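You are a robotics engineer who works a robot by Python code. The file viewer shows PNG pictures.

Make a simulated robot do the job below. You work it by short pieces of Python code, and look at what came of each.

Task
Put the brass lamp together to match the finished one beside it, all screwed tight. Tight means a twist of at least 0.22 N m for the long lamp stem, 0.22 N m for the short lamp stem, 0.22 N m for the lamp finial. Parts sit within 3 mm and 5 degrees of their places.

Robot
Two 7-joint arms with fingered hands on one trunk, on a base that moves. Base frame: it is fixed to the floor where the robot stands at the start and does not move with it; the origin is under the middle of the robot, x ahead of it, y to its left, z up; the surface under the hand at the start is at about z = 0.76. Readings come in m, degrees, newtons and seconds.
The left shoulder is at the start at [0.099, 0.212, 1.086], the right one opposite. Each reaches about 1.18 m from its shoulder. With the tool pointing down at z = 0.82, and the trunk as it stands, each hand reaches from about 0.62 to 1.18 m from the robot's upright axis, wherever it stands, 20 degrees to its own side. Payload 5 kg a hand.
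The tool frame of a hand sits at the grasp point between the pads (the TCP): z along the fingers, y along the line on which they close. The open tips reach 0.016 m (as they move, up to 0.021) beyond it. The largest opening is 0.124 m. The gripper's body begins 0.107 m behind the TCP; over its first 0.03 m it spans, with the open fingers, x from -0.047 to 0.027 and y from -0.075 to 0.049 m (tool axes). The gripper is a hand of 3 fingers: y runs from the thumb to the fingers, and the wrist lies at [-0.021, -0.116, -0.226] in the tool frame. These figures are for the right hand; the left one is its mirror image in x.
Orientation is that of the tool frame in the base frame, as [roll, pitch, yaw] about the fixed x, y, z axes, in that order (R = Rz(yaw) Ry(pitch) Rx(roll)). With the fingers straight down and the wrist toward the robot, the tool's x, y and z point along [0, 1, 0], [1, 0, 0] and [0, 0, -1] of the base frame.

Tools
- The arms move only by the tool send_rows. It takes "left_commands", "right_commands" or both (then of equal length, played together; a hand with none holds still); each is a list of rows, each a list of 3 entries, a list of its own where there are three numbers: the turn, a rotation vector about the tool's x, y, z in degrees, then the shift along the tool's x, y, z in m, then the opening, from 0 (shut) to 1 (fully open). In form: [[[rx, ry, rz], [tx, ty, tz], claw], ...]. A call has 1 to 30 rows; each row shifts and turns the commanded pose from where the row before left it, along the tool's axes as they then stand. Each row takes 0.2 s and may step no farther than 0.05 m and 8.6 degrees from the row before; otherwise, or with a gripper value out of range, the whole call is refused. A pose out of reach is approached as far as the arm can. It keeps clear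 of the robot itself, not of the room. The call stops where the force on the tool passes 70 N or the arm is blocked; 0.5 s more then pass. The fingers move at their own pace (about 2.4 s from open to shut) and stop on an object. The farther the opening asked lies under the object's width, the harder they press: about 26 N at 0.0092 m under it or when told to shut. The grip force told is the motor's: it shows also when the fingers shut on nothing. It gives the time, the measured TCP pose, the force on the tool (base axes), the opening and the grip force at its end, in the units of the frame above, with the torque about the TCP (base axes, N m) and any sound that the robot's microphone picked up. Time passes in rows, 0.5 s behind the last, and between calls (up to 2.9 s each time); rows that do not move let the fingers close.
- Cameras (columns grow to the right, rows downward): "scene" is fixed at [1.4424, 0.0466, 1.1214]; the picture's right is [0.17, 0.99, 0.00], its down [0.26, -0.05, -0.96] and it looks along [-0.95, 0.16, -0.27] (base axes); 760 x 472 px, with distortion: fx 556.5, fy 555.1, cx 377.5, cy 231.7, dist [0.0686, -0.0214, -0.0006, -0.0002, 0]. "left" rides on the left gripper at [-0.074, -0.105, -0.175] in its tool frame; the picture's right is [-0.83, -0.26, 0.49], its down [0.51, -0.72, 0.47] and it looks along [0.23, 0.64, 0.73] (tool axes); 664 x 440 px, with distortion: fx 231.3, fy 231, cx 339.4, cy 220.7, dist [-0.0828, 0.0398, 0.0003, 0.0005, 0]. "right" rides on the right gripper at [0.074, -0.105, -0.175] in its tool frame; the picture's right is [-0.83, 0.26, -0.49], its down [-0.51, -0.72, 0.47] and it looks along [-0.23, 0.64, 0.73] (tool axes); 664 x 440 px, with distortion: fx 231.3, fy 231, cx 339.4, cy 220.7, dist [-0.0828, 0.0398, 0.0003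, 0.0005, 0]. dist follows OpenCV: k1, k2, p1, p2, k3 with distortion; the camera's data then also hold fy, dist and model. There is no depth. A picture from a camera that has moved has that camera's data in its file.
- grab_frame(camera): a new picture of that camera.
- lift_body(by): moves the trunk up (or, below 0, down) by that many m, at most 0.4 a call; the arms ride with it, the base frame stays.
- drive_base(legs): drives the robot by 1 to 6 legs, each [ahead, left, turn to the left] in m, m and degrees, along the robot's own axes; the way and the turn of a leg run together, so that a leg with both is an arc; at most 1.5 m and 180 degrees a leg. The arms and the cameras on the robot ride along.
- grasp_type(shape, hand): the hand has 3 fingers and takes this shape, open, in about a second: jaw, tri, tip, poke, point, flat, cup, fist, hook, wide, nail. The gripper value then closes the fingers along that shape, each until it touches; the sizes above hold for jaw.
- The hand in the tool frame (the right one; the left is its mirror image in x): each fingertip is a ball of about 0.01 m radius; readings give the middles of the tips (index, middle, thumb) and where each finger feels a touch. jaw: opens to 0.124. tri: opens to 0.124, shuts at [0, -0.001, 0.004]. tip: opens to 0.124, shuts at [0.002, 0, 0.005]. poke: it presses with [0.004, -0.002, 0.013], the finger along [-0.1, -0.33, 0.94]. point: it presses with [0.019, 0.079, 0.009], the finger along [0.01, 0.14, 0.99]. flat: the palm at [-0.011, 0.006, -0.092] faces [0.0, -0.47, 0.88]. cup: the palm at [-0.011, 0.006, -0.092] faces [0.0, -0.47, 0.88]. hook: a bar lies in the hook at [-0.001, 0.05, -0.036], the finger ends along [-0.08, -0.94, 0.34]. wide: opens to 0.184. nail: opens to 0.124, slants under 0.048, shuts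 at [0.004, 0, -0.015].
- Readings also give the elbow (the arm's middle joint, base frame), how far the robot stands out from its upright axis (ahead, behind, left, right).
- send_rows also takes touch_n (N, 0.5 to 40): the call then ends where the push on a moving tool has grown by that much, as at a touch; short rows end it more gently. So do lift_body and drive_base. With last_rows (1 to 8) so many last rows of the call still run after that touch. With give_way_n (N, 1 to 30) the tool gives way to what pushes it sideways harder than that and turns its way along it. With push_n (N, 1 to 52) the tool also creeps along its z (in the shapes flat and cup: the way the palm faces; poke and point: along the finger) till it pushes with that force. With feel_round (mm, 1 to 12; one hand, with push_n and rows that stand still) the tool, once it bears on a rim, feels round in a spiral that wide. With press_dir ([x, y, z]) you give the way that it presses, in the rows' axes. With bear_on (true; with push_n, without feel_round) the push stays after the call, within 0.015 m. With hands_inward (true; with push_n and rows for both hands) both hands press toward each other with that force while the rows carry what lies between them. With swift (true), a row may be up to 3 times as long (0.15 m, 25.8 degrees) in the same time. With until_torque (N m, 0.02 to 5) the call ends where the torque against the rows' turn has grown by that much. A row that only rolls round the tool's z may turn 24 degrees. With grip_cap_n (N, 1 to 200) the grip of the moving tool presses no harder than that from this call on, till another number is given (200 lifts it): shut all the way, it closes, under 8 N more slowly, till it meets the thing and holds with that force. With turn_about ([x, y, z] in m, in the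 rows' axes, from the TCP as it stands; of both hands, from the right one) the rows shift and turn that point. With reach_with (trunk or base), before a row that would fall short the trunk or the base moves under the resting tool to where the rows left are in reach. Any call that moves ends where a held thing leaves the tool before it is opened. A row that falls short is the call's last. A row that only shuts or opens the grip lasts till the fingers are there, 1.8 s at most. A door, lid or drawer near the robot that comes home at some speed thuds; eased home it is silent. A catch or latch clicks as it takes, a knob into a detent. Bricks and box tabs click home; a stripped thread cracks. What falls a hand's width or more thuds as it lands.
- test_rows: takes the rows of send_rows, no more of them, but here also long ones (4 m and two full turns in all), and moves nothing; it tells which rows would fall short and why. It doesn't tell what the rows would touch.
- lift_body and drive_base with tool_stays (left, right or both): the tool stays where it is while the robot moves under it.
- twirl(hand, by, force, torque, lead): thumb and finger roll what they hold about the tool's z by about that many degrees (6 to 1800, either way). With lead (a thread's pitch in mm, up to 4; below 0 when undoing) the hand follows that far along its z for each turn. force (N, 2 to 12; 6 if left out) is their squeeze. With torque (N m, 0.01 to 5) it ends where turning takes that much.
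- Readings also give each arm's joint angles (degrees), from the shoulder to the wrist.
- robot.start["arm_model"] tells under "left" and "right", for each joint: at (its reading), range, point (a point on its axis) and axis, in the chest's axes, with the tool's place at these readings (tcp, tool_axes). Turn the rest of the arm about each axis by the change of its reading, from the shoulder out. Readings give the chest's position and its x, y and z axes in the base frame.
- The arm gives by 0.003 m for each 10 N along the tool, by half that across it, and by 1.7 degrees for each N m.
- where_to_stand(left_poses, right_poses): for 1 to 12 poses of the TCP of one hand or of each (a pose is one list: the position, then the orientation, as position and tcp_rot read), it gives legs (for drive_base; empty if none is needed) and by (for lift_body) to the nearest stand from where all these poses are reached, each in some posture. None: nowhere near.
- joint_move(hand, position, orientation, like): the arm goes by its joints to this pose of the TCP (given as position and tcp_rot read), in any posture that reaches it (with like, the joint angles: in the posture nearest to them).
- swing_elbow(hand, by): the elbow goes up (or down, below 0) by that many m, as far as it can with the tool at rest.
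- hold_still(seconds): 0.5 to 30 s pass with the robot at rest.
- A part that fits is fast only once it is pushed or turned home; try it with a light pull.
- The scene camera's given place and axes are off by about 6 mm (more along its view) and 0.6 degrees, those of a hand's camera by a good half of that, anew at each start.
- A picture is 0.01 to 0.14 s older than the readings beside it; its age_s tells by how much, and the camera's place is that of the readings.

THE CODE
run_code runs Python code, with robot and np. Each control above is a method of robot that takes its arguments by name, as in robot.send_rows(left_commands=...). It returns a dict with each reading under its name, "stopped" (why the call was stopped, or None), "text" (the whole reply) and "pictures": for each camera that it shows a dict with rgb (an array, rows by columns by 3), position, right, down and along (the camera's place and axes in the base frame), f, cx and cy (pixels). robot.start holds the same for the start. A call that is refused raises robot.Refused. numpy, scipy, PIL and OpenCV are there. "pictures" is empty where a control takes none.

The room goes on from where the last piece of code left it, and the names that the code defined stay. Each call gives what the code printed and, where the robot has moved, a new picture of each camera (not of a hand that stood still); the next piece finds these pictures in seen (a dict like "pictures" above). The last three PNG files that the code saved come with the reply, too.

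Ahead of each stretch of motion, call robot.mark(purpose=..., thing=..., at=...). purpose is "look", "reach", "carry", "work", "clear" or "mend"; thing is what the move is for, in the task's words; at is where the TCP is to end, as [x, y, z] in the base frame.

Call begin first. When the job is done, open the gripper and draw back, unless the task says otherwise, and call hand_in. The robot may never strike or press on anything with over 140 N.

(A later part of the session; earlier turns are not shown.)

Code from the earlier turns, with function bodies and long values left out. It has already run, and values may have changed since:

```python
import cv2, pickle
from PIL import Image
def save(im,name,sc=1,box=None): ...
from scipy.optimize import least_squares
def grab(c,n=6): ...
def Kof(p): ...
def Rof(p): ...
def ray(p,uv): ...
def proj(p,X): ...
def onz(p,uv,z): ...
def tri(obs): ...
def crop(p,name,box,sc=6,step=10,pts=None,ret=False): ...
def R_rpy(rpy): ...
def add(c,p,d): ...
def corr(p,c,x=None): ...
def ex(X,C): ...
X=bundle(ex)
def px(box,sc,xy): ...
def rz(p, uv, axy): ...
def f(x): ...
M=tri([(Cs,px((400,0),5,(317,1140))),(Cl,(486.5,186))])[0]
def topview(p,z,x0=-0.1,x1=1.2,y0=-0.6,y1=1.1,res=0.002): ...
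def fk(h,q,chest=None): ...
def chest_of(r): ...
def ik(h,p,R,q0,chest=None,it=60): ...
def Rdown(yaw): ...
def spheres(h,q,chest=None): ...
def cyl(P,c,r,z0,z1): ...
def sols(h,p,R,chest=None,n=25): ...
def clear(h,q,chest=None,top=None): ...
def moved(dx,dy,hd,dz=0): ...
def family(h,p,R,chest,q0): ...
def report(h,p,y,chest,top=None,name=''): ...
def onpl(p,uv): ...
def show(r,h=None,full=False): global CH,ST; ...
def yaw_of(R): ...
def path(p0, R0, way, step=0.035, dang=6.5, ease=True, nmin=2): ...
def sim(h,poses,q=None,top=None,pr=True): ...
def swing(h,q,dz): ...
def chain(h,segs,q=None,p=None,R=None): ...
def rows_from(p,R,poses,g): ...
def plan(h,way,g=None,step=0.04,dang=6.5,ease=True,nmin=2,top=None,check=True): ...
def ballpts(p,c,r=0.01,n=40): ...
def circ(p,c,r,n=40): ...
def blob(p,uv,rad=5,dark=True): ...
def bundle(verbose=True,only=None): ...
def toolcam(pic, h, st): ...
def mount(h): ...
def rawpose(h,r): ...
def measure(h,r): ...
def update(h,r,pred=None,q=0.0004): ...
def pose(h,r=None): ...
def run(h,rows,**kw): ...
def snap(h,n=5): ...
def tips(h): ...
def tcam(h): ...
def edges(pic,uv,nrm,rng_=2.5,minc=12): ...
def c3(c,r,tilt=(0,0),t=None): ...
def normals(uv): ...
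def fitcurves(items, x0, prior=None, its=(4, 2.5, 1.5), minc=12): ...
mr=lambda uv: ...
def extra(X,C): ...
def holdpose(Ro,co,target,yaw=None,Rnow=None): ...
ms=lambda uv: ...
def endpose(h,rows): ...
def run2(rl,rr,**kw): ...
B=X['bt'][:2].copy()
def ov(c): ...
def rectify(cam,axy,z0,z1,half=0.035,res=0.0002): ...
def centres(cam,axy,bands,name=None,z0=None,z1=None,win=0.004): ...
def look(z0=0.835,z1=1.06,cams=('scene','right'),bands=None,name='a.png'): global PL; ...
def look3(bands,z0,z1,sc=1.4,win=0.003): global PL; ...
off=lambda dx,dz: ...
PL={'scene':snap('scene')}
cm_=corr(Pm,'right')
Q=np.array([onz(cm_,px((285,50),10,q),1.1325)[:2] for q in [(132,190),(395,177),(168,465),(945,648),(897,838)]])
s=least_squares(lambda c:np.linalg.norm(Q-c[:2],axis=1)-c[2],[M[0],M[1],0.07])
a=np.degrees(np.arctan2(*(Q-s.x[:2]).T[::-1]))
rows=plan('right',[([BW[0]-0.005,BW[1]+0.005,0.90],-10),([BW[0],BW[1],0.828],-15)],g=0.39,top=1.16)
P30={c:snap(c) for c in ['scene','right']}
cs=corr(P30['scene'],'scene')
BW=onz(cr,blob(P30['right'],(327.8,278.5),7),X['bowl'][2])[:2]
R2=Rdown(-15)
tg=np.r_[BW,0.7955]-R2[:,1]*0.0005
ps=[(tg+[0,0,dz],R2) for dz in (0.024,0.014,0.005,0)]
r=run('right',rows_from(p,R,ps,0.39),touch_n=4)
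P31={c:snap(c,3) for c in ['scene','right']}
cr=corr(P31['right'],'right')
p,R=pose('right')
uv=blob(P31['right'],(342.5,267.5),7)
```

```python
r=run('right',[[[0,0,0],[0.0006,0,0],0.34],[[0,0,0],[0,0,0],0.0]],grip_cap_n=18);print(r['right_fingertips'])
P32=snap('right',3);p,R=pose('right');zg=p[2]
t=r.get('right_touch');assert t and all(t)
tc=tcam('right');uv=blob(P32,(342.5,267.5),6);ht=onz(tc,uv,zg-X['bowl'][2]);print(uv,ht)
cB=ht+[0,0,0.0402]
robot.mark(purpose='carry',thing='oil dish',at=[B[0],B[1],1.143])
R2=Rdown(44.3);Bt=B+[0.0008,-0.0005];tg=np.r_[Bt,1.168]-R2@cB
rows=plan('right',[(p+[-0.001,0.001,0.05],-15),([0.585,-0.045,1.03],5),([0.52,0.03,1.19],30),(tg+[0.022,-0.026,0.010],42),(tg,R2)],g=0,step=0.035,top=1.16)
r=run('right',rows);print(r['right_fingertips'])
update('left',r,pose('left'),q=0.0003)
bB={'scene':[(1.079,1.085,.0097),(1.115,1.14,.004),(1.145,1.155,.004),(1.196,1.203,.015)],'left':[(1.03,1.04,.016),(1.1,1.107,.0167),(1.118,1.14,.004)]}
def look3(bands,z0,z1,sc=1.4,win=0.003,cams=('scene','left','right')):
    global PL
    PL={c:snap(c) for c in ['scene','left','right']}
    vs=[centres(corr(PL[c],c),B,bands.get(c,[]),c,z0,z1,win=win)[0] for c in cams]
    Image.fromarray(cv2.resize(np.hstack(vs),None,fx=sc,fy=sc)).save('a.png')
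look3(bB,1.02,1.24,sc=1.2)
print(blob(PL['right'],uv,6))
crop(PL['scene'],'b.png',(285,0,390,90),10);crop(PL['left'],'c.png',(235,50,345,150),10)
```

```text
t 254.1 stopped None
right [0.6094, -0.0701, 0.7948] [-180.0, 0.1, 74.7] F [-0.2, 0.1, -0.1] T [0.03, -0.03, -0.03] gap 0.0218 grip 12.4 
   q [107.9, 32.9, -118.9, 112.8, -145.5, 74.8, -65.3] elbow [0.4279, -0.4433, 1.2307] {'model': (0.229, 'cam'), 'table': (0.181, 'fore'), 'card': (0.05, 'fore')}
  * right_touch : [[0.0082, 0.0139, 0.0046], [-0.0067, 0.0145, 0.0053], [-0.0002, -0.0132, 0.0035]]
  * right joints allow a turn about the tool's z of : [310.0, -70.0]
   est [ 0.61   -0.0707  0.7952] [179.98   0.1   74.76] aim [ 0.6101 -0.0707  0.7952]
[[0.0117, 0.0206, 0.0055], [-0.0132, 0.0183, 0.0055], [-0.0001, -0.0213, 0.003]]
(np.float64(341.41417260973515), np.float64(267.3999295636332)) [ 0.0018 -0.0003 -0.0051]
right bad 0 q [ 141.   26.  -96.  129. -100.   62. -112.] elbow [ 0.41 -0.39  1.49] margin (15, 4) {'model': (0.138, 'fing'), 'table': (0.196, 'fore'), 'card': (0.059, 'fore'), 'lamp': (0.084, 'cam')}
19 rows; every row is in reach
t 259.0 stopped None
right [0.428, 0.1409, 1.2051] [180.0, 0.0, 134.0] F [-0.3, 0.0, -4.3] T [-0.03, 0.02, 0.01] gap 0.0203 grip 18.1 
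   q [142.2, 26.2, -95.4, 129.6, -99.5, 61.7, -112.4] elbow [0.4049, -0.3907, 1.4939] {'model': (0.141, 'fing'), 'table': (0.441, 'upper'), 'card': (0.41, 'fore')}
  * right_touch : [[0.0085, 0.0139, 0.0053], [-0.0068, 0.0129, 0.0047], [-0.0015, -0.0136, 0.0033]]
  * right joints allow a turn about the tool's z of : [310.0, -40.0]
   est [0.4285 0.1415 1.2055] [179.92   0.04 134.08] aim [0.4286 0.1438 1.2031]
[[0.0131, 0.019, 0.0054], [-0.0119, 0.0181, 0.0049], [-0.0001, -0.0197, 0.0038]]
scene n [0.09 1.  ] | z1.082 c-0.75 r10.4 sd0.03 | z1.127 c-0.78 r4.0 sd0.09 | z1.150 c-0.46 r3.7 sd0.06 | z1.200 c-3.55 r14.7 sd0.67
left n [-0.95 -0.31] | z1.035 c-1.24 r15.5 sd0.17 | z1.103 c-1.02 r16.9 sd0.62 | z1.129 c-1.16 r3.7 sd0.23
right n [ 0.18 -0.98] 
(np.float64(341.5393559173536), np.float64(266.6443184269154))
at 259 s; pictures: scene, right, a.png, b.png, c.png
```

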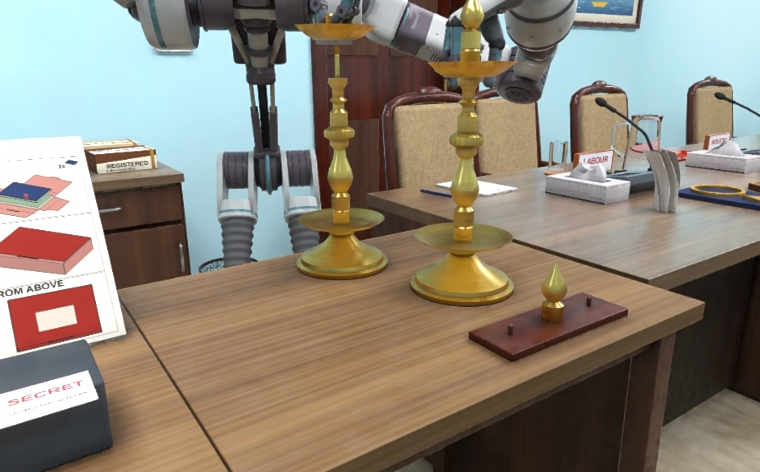

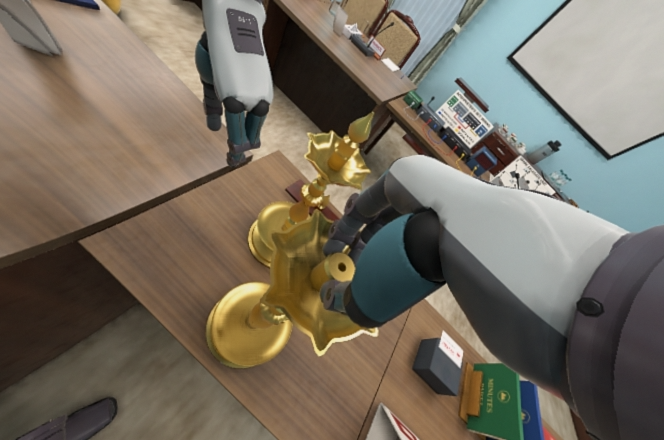

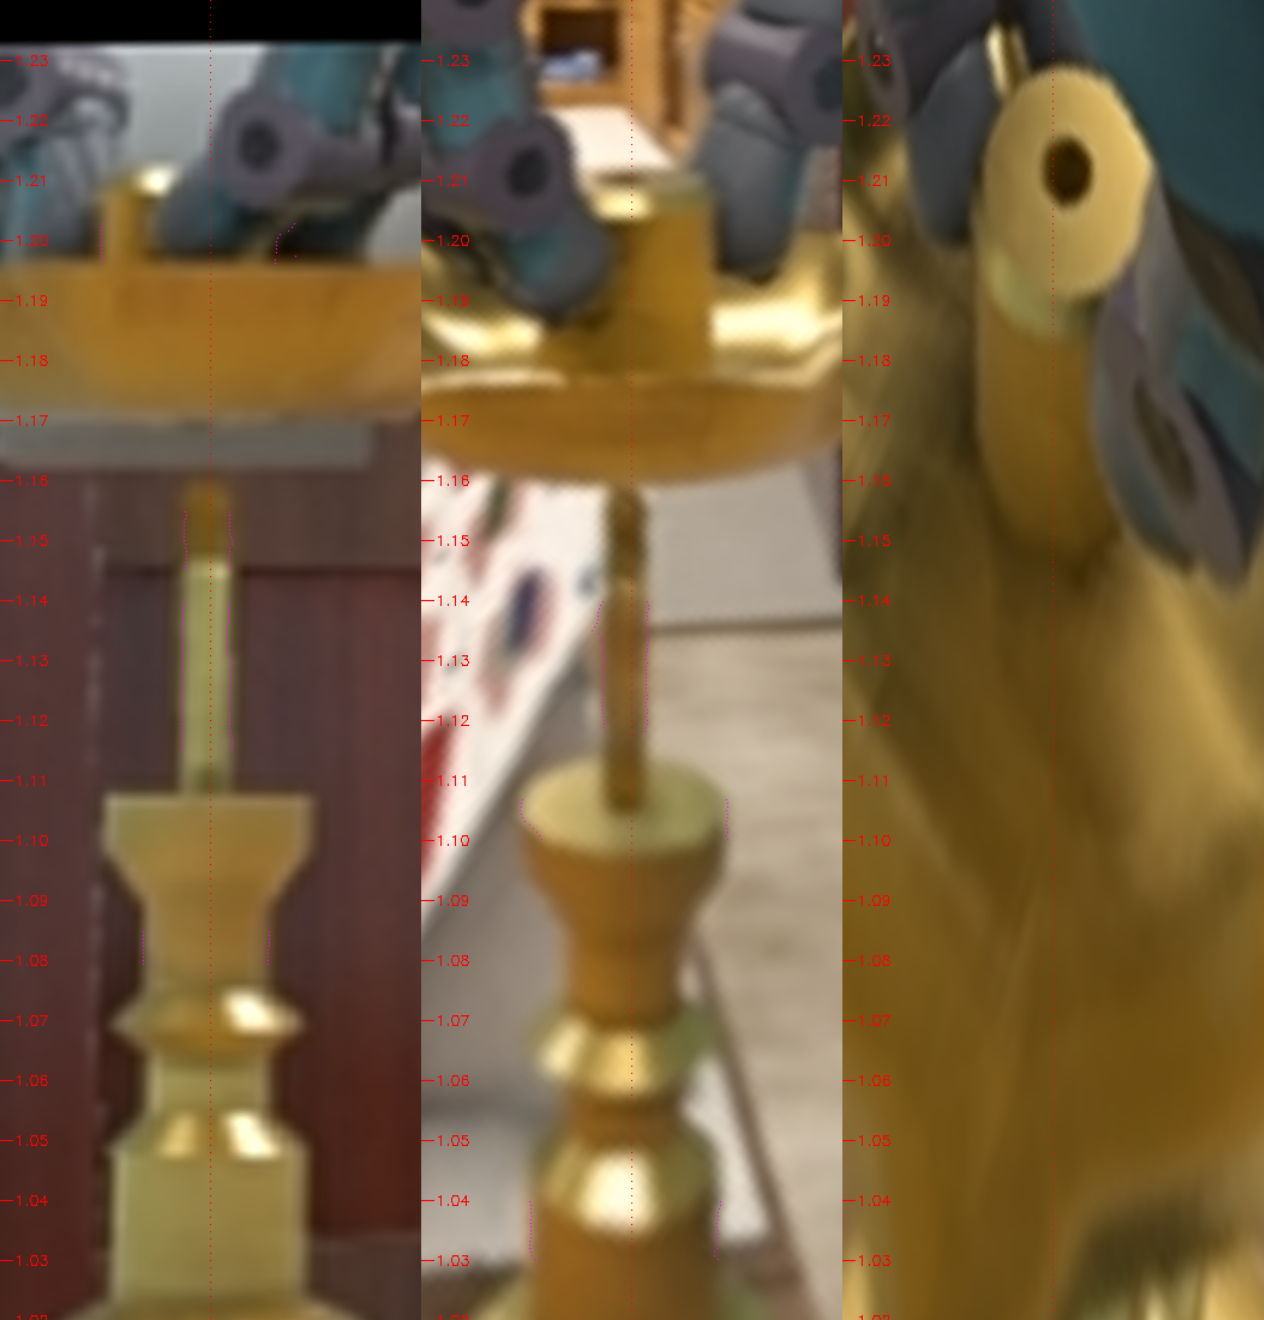

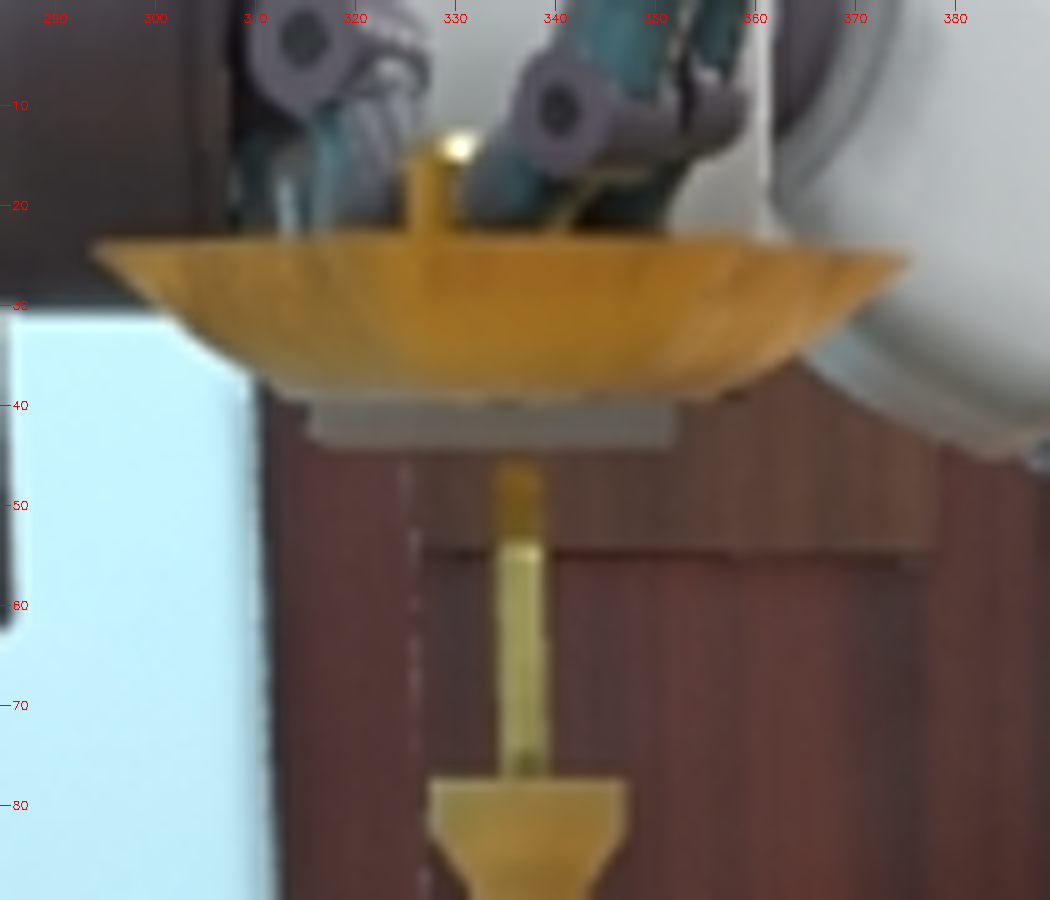

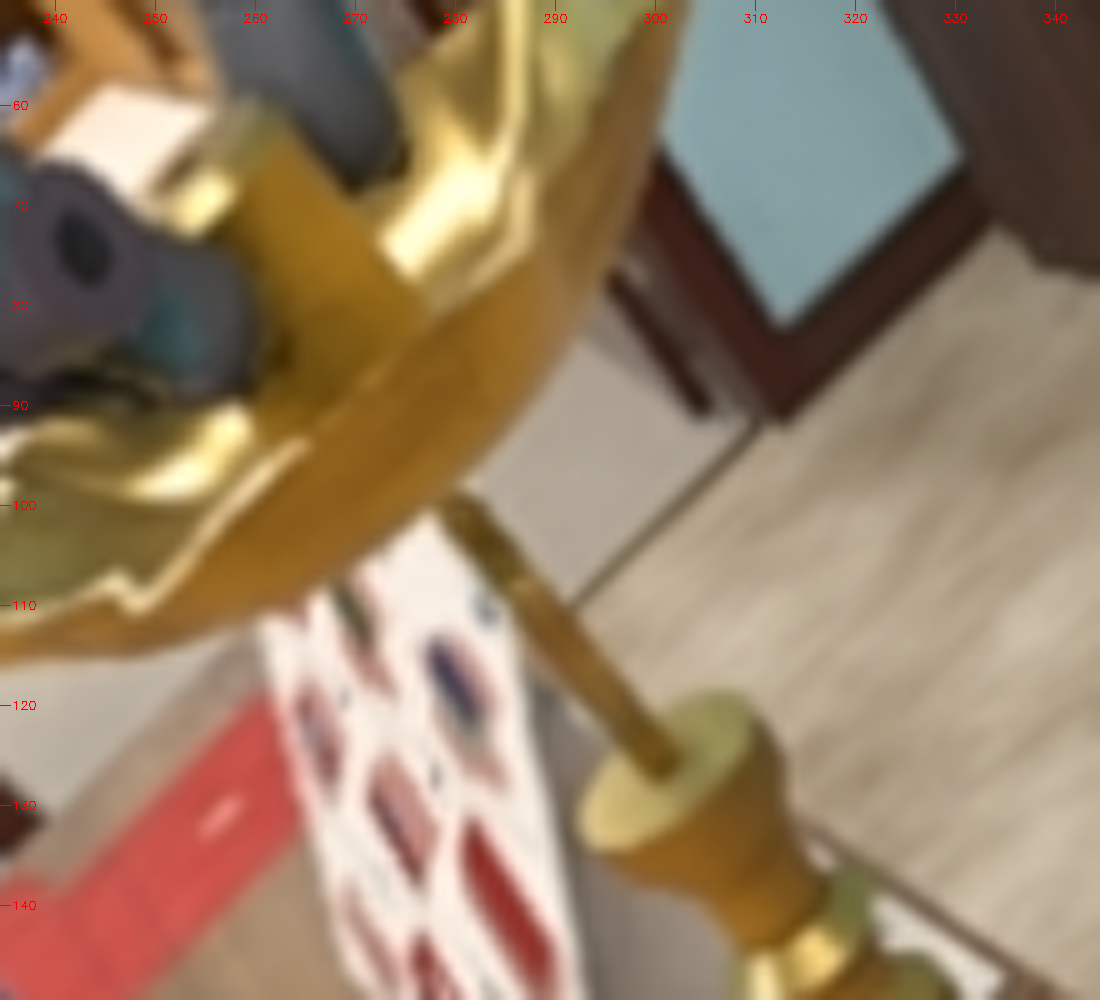

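```python
p,R=pose('right');p2=p+[-0.0011,0.0008,0]
ps=[(p2+[0,0,-dz],R) for dz in (0.002,0.005,0.0075)]
r=run('right',rows_from(p,R,ps,0),touch_n=4)
bB={'scene':[(1.115,1.14,.004),(1.145,1.155,.004)],'left':[(1.1,1.107,.0167),(1.118,1.135,.004)]}
look3(bB,1.09,1.23,sc=1.4)
crop(PL['scene'],'b.png',(285,0,390,90),10)
```

```text
t 259.9 stopped None
right [0.4261, 0.1429, 1.1976] [180.0, 0.0, 134.0] F [-0.4, 0.1, -3.9] T [0.01, 0.01, 0.0] gap 0.0203 grip 18.1 
   q [141.6, 25.9, -95.8, 130.0, -100.6, 61.7, -111.6] elbow [0.4064, -0.388, 1.4883] {'model': (0.136, 'fing'), 'table': (0.441, 'upper'), 'card': (0.404, 'fore')}
  * right_touch : [[0.0093, 0.0142, 0.0045], [-0.0067, 0.0128, 0.0045], [-0.0004, -0.0126, 0.0032]]
  * right joints allow a turn about the tool's z of : [310.0, -40.0]
   est [0.4271 0.143  1.1977] [179.95   0.04 134.11] aim [0.4274 0.1423 1.198 ]
scene n [0.09 1.  ] | z1.127 c-0.78 r4.0 sd0.09 | z1.150 c-0.57 r3.6 sd0.26
left n [-0.95 -0.31] | z1.103 c-1.04 r16.9 sd0.64 | z1.127 c-1.14 r3.7 sd0.12
right n [ 0.17 -0.99]
at 260 s; pictures: scene, right, a.png, b.png
```

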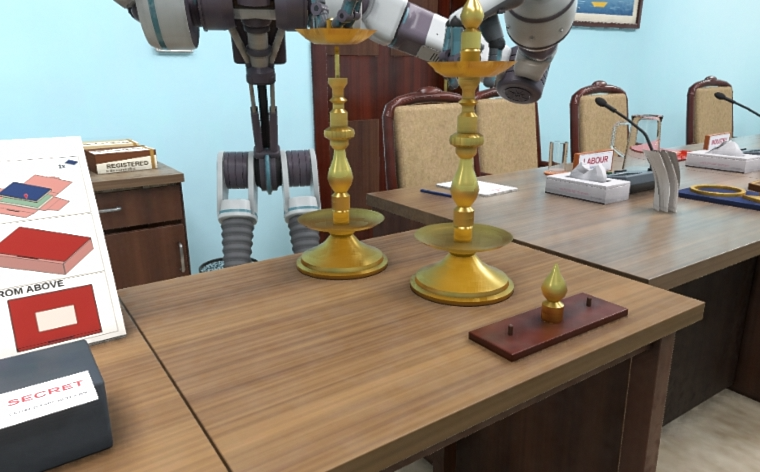

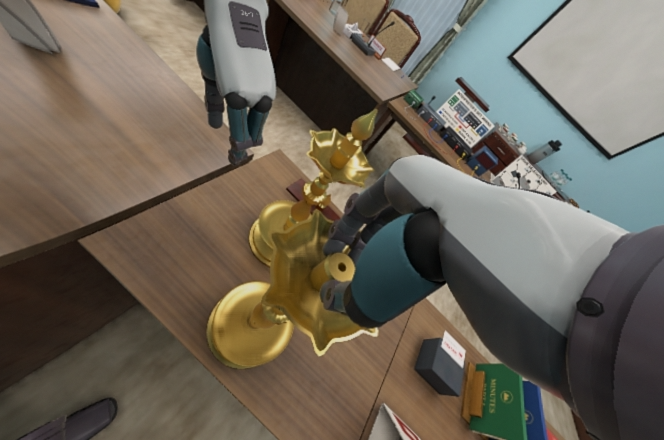

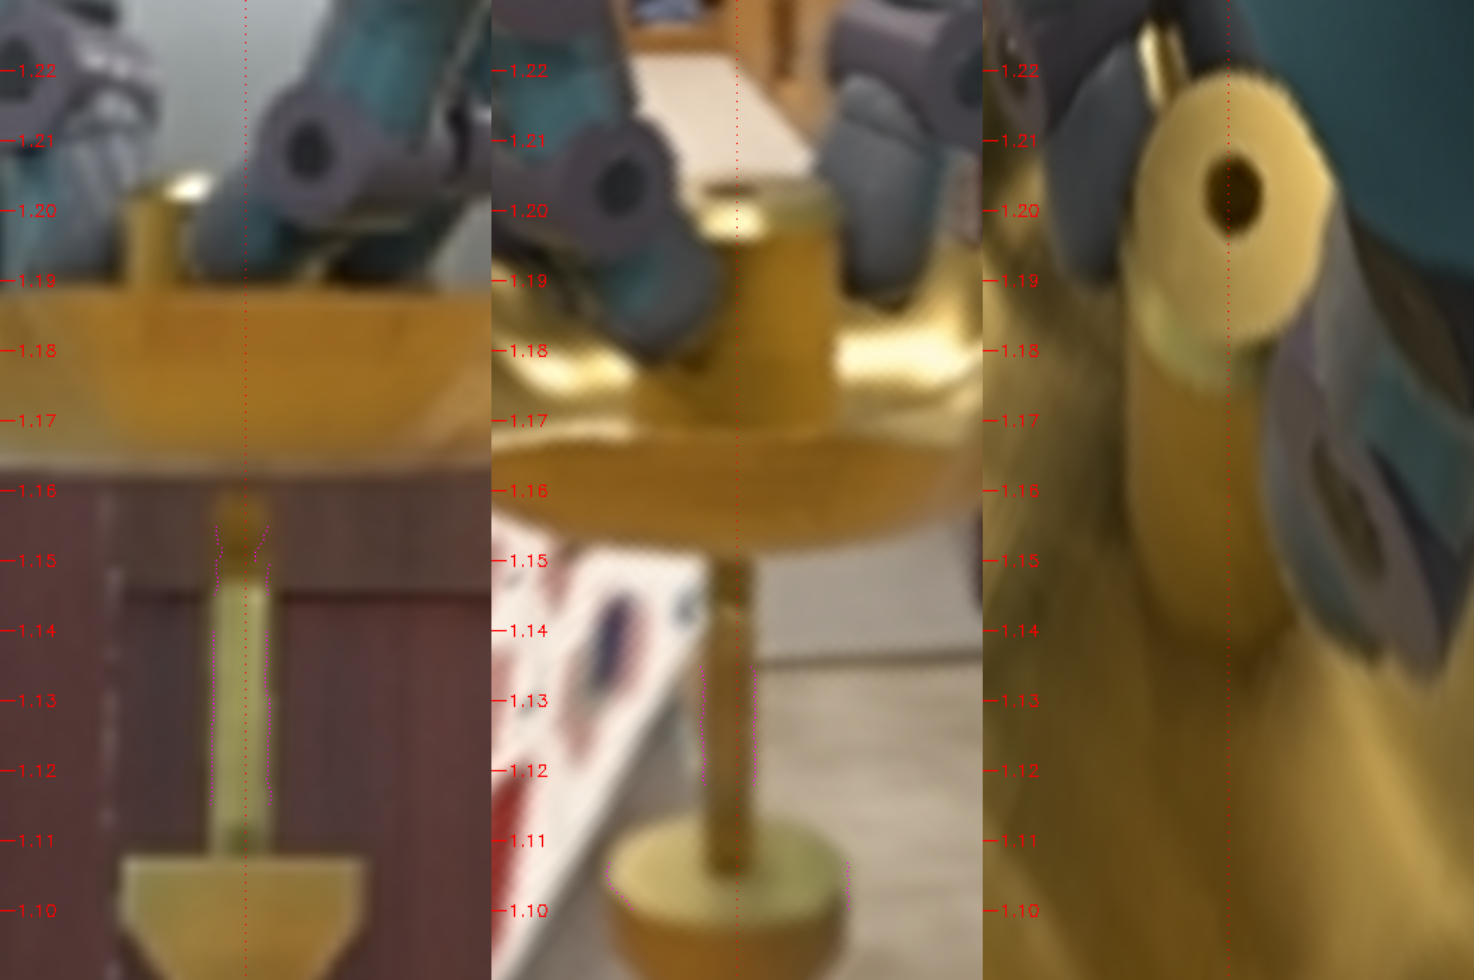

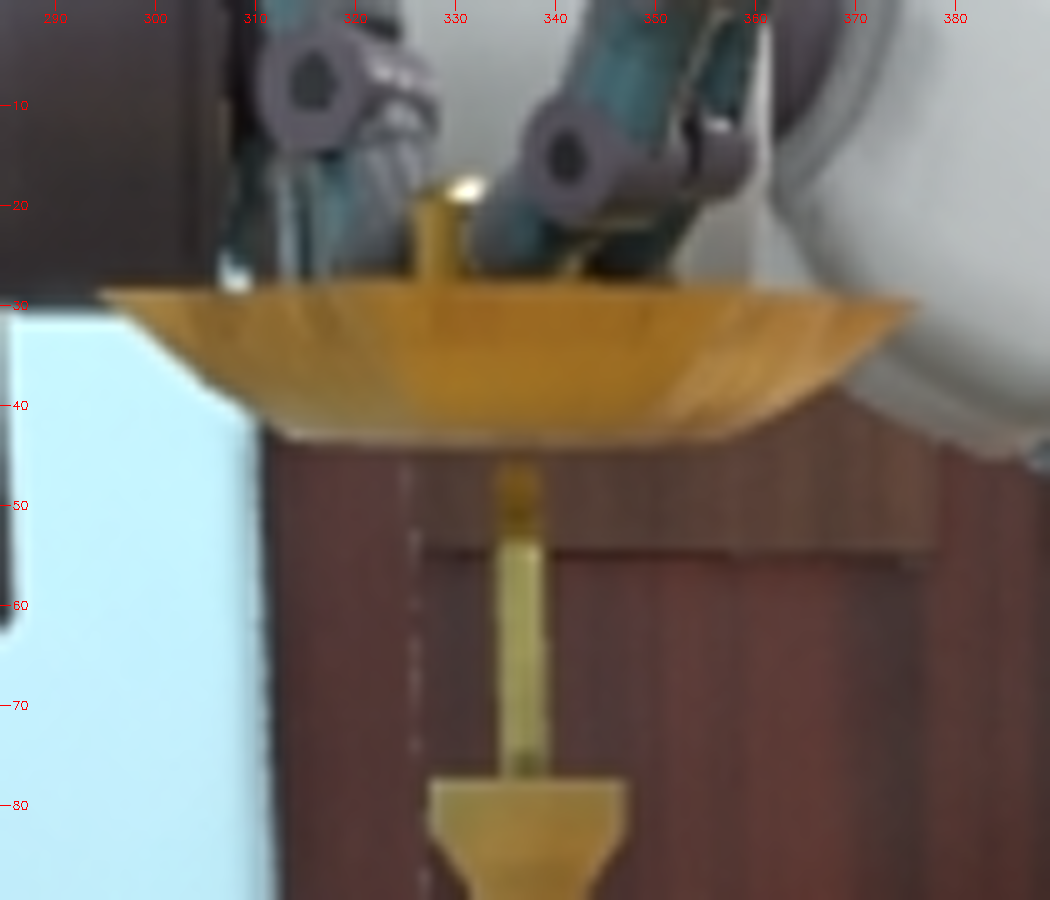

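```python
p,R=pose('right');p2=p+[0.0,0.0006,0]
ps=[(p2+[0,0,-dz],R) for dz in (0.001,0.003,0.005,0.007,0.010,0.015,0.024,0.034,0.044,0.051,0.055,0.057,0.059)]
r=run('right',rows_from(p,R,ps,0),touch_n=4.5)
p,R=pose('right');print('bottom',p+R@cB)
look3({},1.07,1.23,sc=1.2)
crop(PL['scene'],'b.png',(285,0,530,110),5)
```

```text
t 263.6 stopped stopped in row 13 (right hand): the force on the tool changed by as much as was asked; the commanded pose now lies on the row's line, as far along as the tool got
right [0.4257, 0.1446, 1.142] [179.9, 0.1, 134.0] F [0.2, 0.8, -3.2] T [-0.01, -0.05, 0.02] gap 0.0207 grip 18.2 
   q [137.9, 24.8, -99.5, 132.0, -108.8, 60.8, -107.1] elbow [0.4227, -0.3806, 1.4601] {'model': (0.111, 'fing'), 'table': (0.441, 'upper'), 'card': (0.364, 'fore')}
  * right_touch : [[0.0088, 0.0138, 0.0055], [-0.0073, 0.0132, 0.0064], [-0.0005, -0.0131, 0.0031]]
  * right joints allow a turn about the tool's z of : [320.0, -40.0]
  * stopped in row 13 (right hand) : the force on the tool changed by as much as was asked; the commanded pose now lies on the row's line, as far along as the tool got
   est [0.4265 0.1446 1.1424] [179.88   0.12 134.12] aim [0.4271 0.1436 1.1387]
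bottom [0.4251 0.1457 1.1072]
scene n [0.09 1.  ] 
left n [-0.95 -0.31] 
right n [ 0.15 -0.99]
at 264 s; pictures: scene, right, a.png, b.png
```

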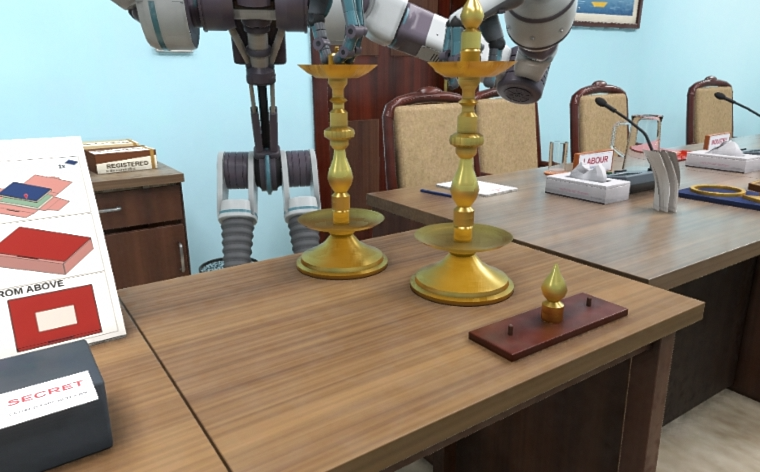

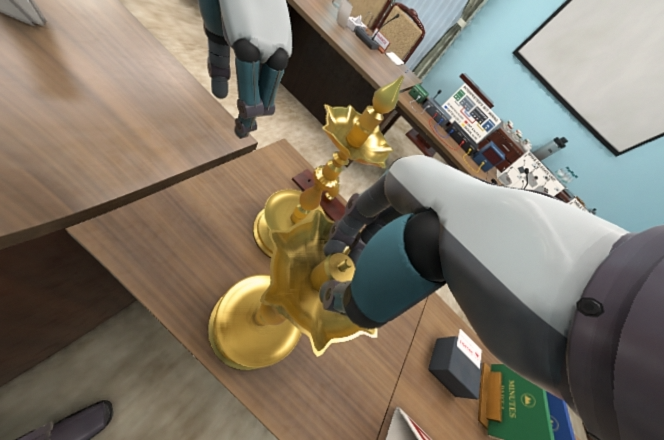

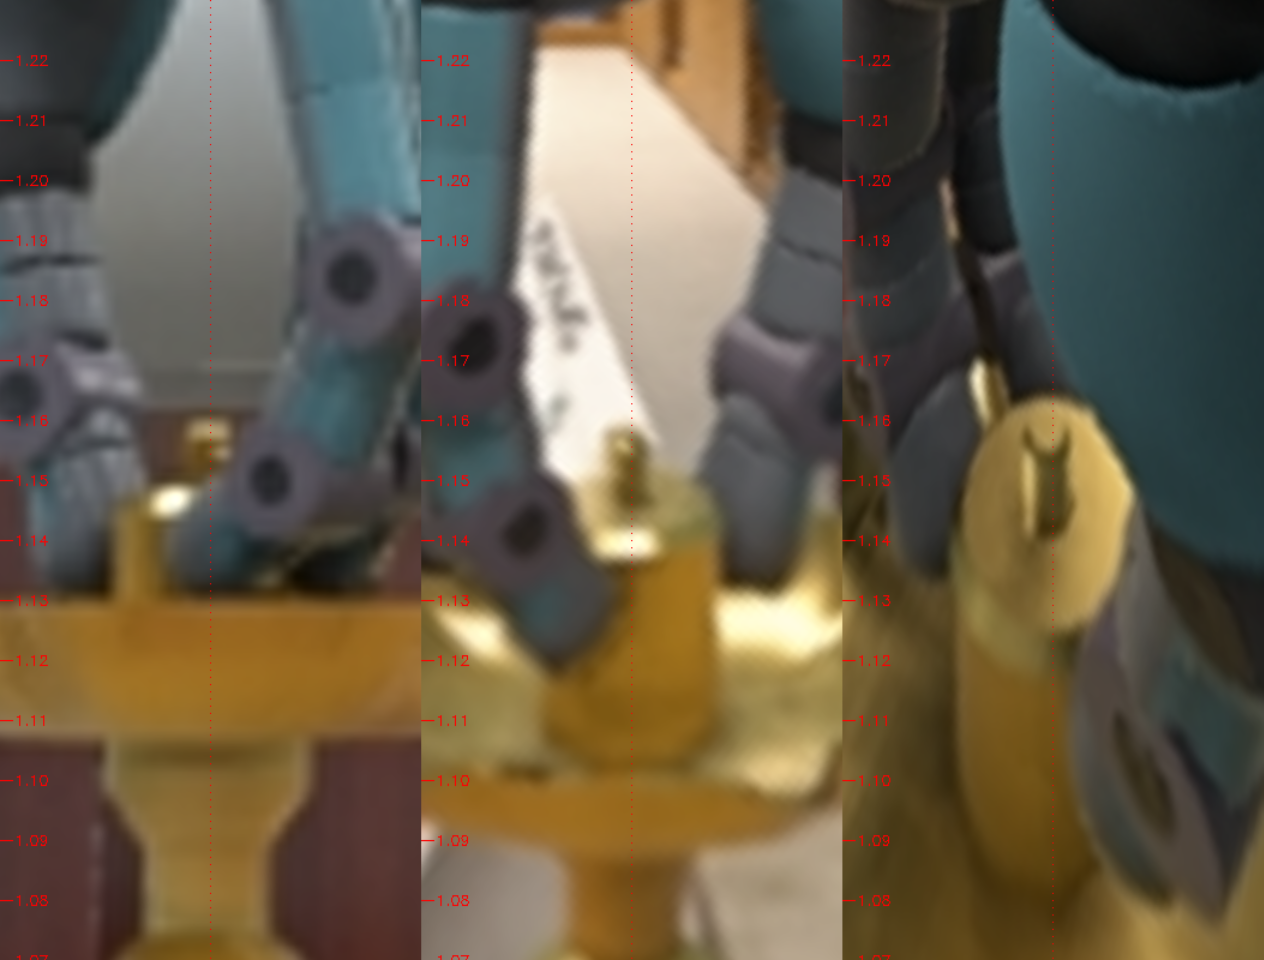

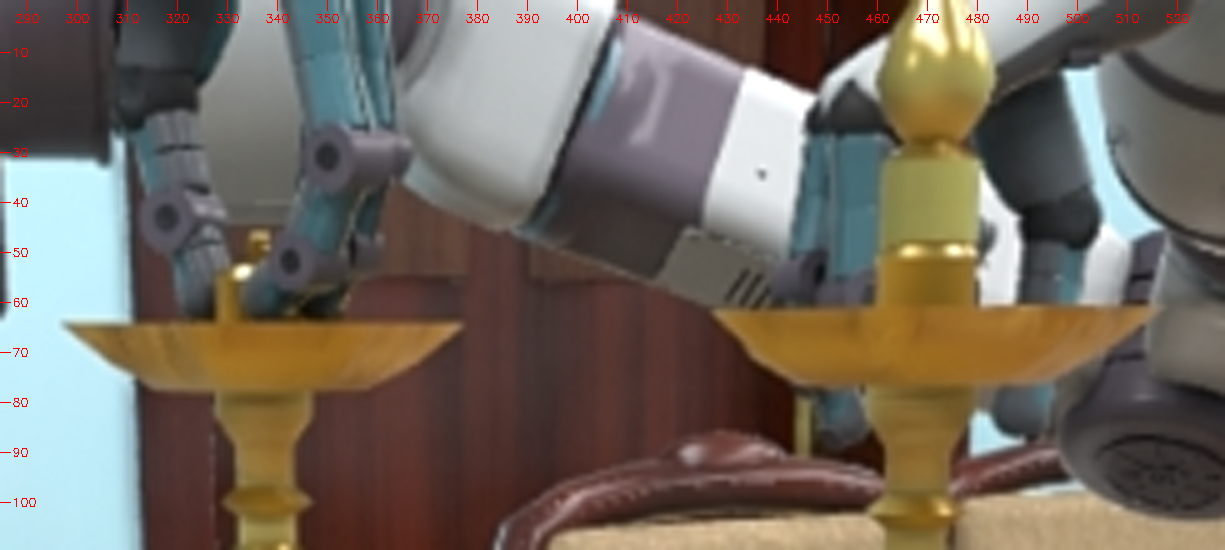

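```python
robot.mark(purpose='clear',thing='oil dish',at=[0.56,-0.02,1.13])
r=run('right',[[[0,0,0],[0,0,0],0.37]])
p,R=pose('right');FT=X['ft'][:2]
rr=plan('right',[(p+[0,0,0.05],44),([0.49,0.07,1.20],52),([0.56,-0.02,1.13],60)],g=0.6,step=0.03,top=1.16)
for i in range(3):rr[i][2]=0.37
rl=plan('left',[([0.47,0.51,1.07],-70),([0.65,0.53,0.97],-60),([FT[0]-0.01,FT[1]+0.015,0.91],-60),([FT[0],FT[1],0.872],-60)],g=0.42,step=0.035)
robot.mark(purpose='reach',thing='lamp finial',at=[FT[0],FT[1],0.823])
r=run2(rl,rr);print(r['left_fingertips'])
P40={c:snap(c) for c in ['scene','left','right']}
cs=corr(P40['scene'],'scene');cl=corr(P40['left'],'left')
v,o,n=centres(cs,FT,[(z,z+0.001,.016) for z in np.arange(0.812,0.828,0.002)]+[(0.776,0.79,.014)],'fin',0.76,0.9,win=0.003)
Image.fromarray(cv2.resize(v,None,fx=1.5,fy=1.5)).save('b.png')
crop(cl,'a.png',(300,220,420,340),8,pts=np.vstack([proj(cl,[X['ft']]),circ(cl,np.r_[FT,0.8195],.0166,30),circ(cl,np.r_[FT,0.7705],.014,30)]))
```

```text
t 265.1 stopped None
right [0.4253, 0.1446, 1.1419] [179.9, 0.0, 134.0] F [0.4, 0.3, 0.4] T [0.0, -0.01, 0.01] gap 0.0467 grip 0.2 
   q [137.9, 24.8, -99.5, 132.0, -108.8, 60.7, -107.1] elbow [0.4227, -0.3806, 1.4601] {'model': (0.112, 'fing'), 'table': (0.441, 'upper'), 'card': (0.364, 'fore')}
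  * left_mean force : [-0.06, 0.04, 0.0]
  * right_mean force : [0.52, -0.37, -0.62]
  * right joints allow a turn about the tool's z of : [320.0, -40.0]
   est [0.4262 0.1447 1.1423] [179.88   0.08 134.13] aim [0.4265 0.1446 1.1424]
right bad 0 q [ 130.   47. -100.  120.  -88.   50. -165.] elbow [ 0.35 -0.54  1.38] margin (7, 7) {'model': (0.116, 'fing'), 'table': (0.441, 'upper'), 'card': (0.207, 'thumb'), 'lamp': (0.175, 'cam')}
12 rows; every row is in reach
left bad 0 q [ 65.  42. -23.  71.  78. -81. -56.] elbow [0.28 0.52 1.03] margin (17, 6) {'model': (0.059, 'fing'), 'table': (0.19, 'upper'), 'card': (0.553, 'fing')}
18 rows; every row is in reach
t 269.1 stopped None
left [0.7524, 0.4133, 0.8717] [-180.0, 0.0, 30.0] F [0.0, 0.8, -0.7] T [-0.03, -0.01, 0.01] gap 0.0501 grip 0.0 
   q [64.4, 41.9, -21.4, 72.1, 77.3, -82.1, -55.5] elbow [0.2771, 0.52, 1.0247] {'model': (0.063, 'fore'), 'table': (0.181, 'upper'), 'card': (0.551, 'fing')}
right [0.5616, -0.0201, 1.1296] [-180.0, 0.0, 150.1] F [0.3, -0.2, -0.2] T [-0.02, -0.03, -0.02] gap 0.0713 grip 0.0 
   q [130.7, 47.2, -99.7, 120.2, -87.6, 50.7, -164.9] elbow [0.3526, -0.5406, 1.3748] {'model': (0.225, 'fing'), 'table': (0.436, 'upper'), 'card': (0.207, 'thumb')}
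  * left joints allow a turn about the tool's z of : [120.0, -260.0]
  * right joints allow a turn about the tool's z of : [360.0, 0.0]
   est left [0.7529 0.4139 0.8727] [-179.99   -0.03   29.94] aim [0.7536 0.4143 0.872 ]
   est right [ 0.5611 -0.0202  1.1296] [-179.98   -0.04  150.07] aim [ 0.56 -0.02  1.13]
[[0.0001, 0.0349, 0.0054], [0.013, -0.0048, -0.0571], [0.0003, -0.0363, 0.0029]]
fin n [0.47 0.88] | z0.812 c+0.19 r15.6 sd0.02 | z0.815 c+0.16 r16.2 sd0.02 | z0.817 c+0.12 r17.0 sd0.08 | z0.819 c-0.01 r17.5 sd0.02 | z0.821 c-0.02 r17.4 sd0.02 | z0.823 c+0.06 r16.9 sd0.03 | z0.825 c+0.40 r16.2 sd0.05 | z0.827 c+0.36 r15.5 sd0.10 | z0.783 c-0.07 r14.9 sd0.16
at 269 s; pictures: scene, right, left, b.png, a.png
```

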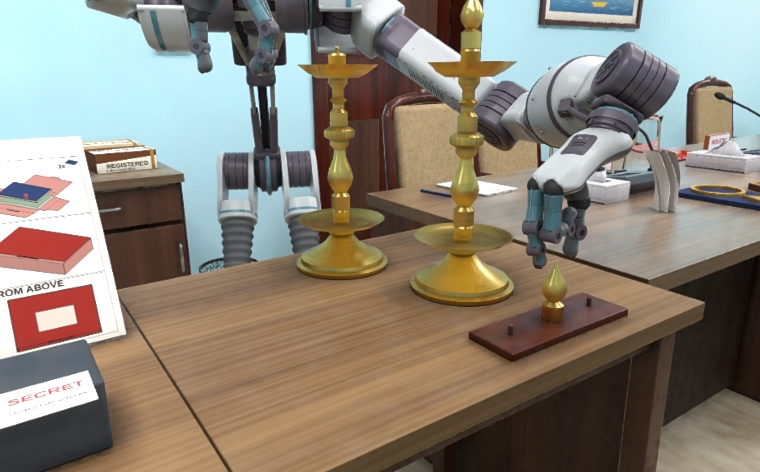

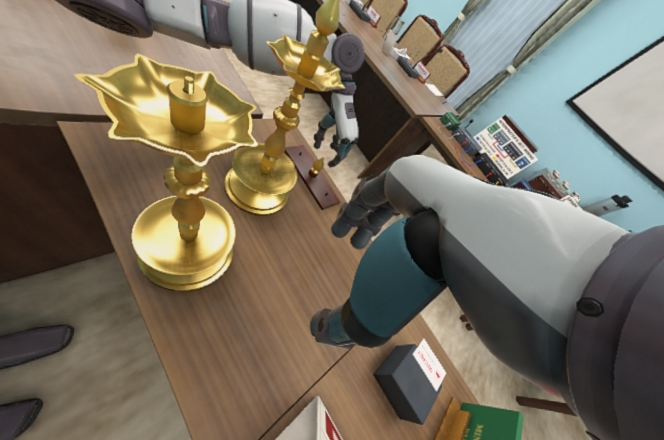

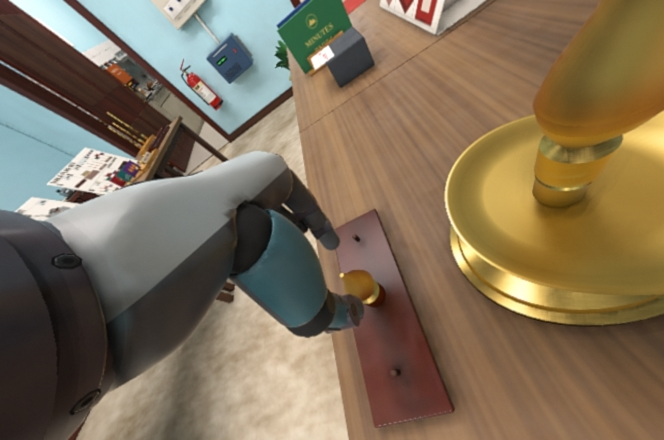

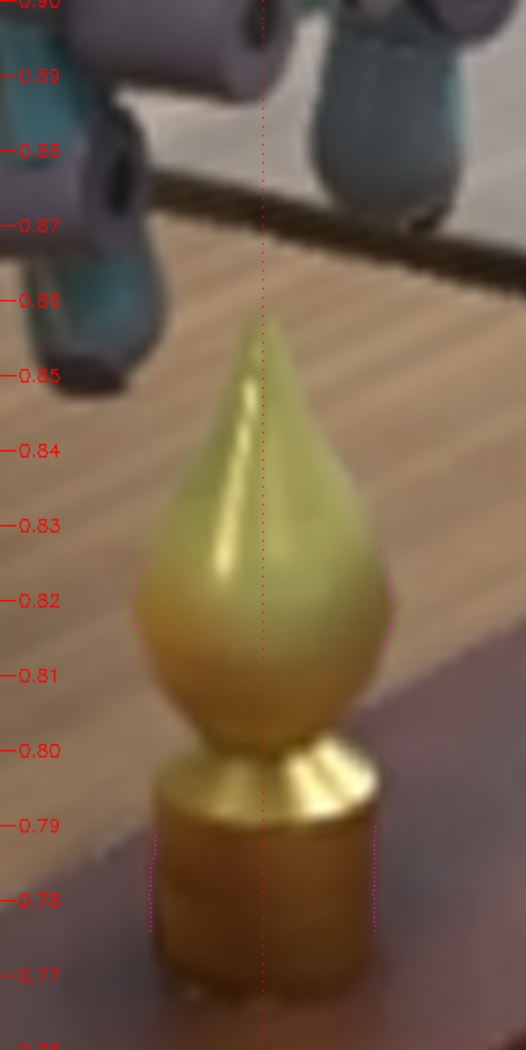

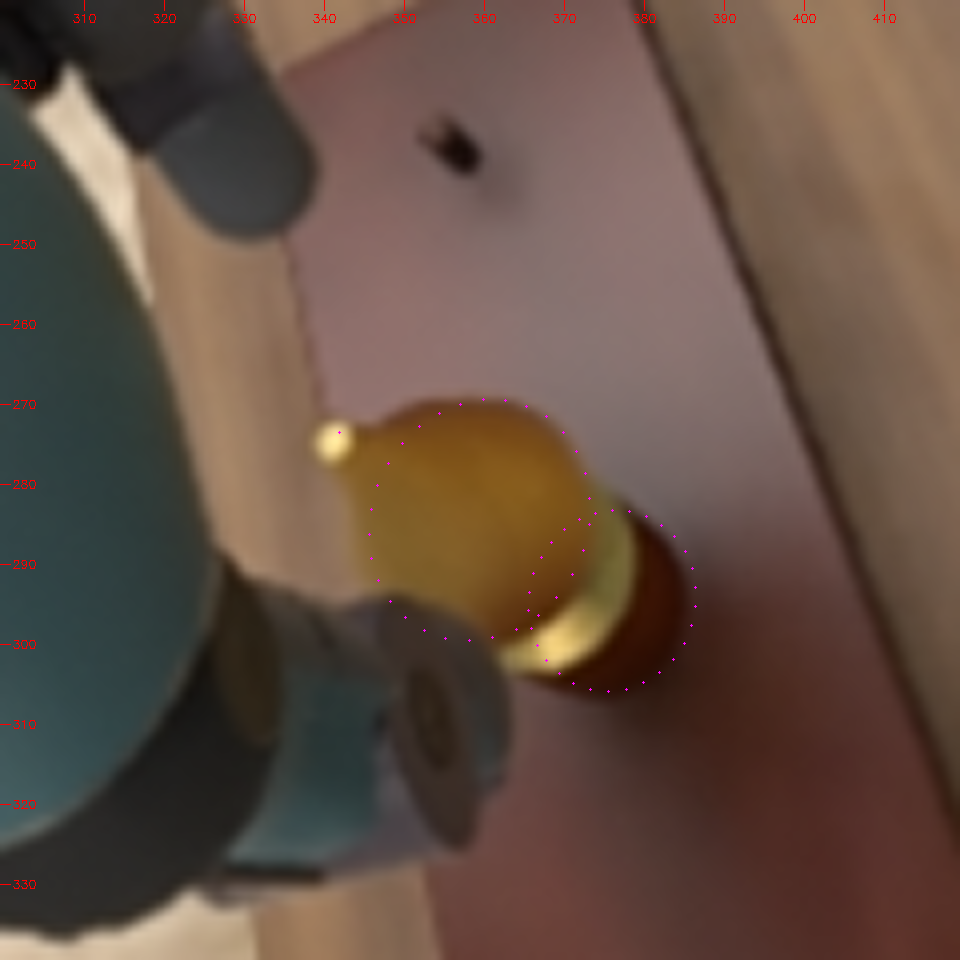

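```python
F1=onz(cl,px((300,220),8,(333,441)),0.858)[:2];print(F1,FT)
F2=(F1*0.6+FT*0.4)
p,R=pose('left');R2=Rdown(-60);tg=np.r_[F2,0.8232]-R2@[-0.0012,-0.0006,0]
ps=[(tg+[0,0,dz],R2) for dz in (0.04,0.026,0.013,0.004,0)]
r=run('left',rows_from(p,R,ps,0.42),touch_n=4);print(r['left_fingertips'])
P41={c:snap(c,3) for c in ['scene','left']}
cs=corr(P41['scene'],'scene');cl=corr(P41['left'],'left');p,R=pose('left')
x,sd,res,E=fitcurves([(cl,lambda x:c3([x[0],x[1],0.8198],0.0172),lambda uv:(uv[:,0]>338)&(uv[:,1]<286))],list(F2),minc=5);print(x,res,len(E[0]),R.T@(np.r_[x[:2],0.8198]-p))
crop(cl,'a.png',(290,210,410,340),8,pts=np.vstack([proj(cl,[np.r_[F2,0.858]]),circ(cl,np.r_[F2,0.8198],.0172,30),circ(cl,np.r_[F2,0.7705],.0145,30)]))
crop(cs,'b.png',(505,225,605,335),8,pts=np.vstack([ballpts(cs,t) for t in tips('left')]))
```

```text
[0.7543 0.4154] [0.7536 0.4143]
t 271.6 stopped None
left [0.7548, 0.4152, 0.8216] [-180.0, -0.1, 30.0] F [1.3, 0.7, 0.3] T [-0.01, -0.02, 0.02] gap 0.0501 grip 0.1 
   q [62.5, 40.3, -22.2, 67.8, 76.9, -78.7, -59.8] elbow [0.2756, 0.5092, 1.0103] {'model': (0.078, 'fore'), 'table': (0.171, 'upper'), 'card': (0.544, 'fing')}
  * left joints allow a turn about the tool's z of : [110.0, -260.0]
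   est [0.7547 0.4154 0.823 ] [-179.99   -0.04   29.94] aim [0.7554 0.4151 0.8232]
[[0.0001, 0.0349, 0.0054], [0.013, -0.0048, -0.0571], [0.0003, -0.0363, 0.0029]]
[0.7516 0.4158] 0.43493785398905865 27 [-0.0025 -0.0019  0.0032]
at 272 s; pictures: scene, left, a.png, b.png
```

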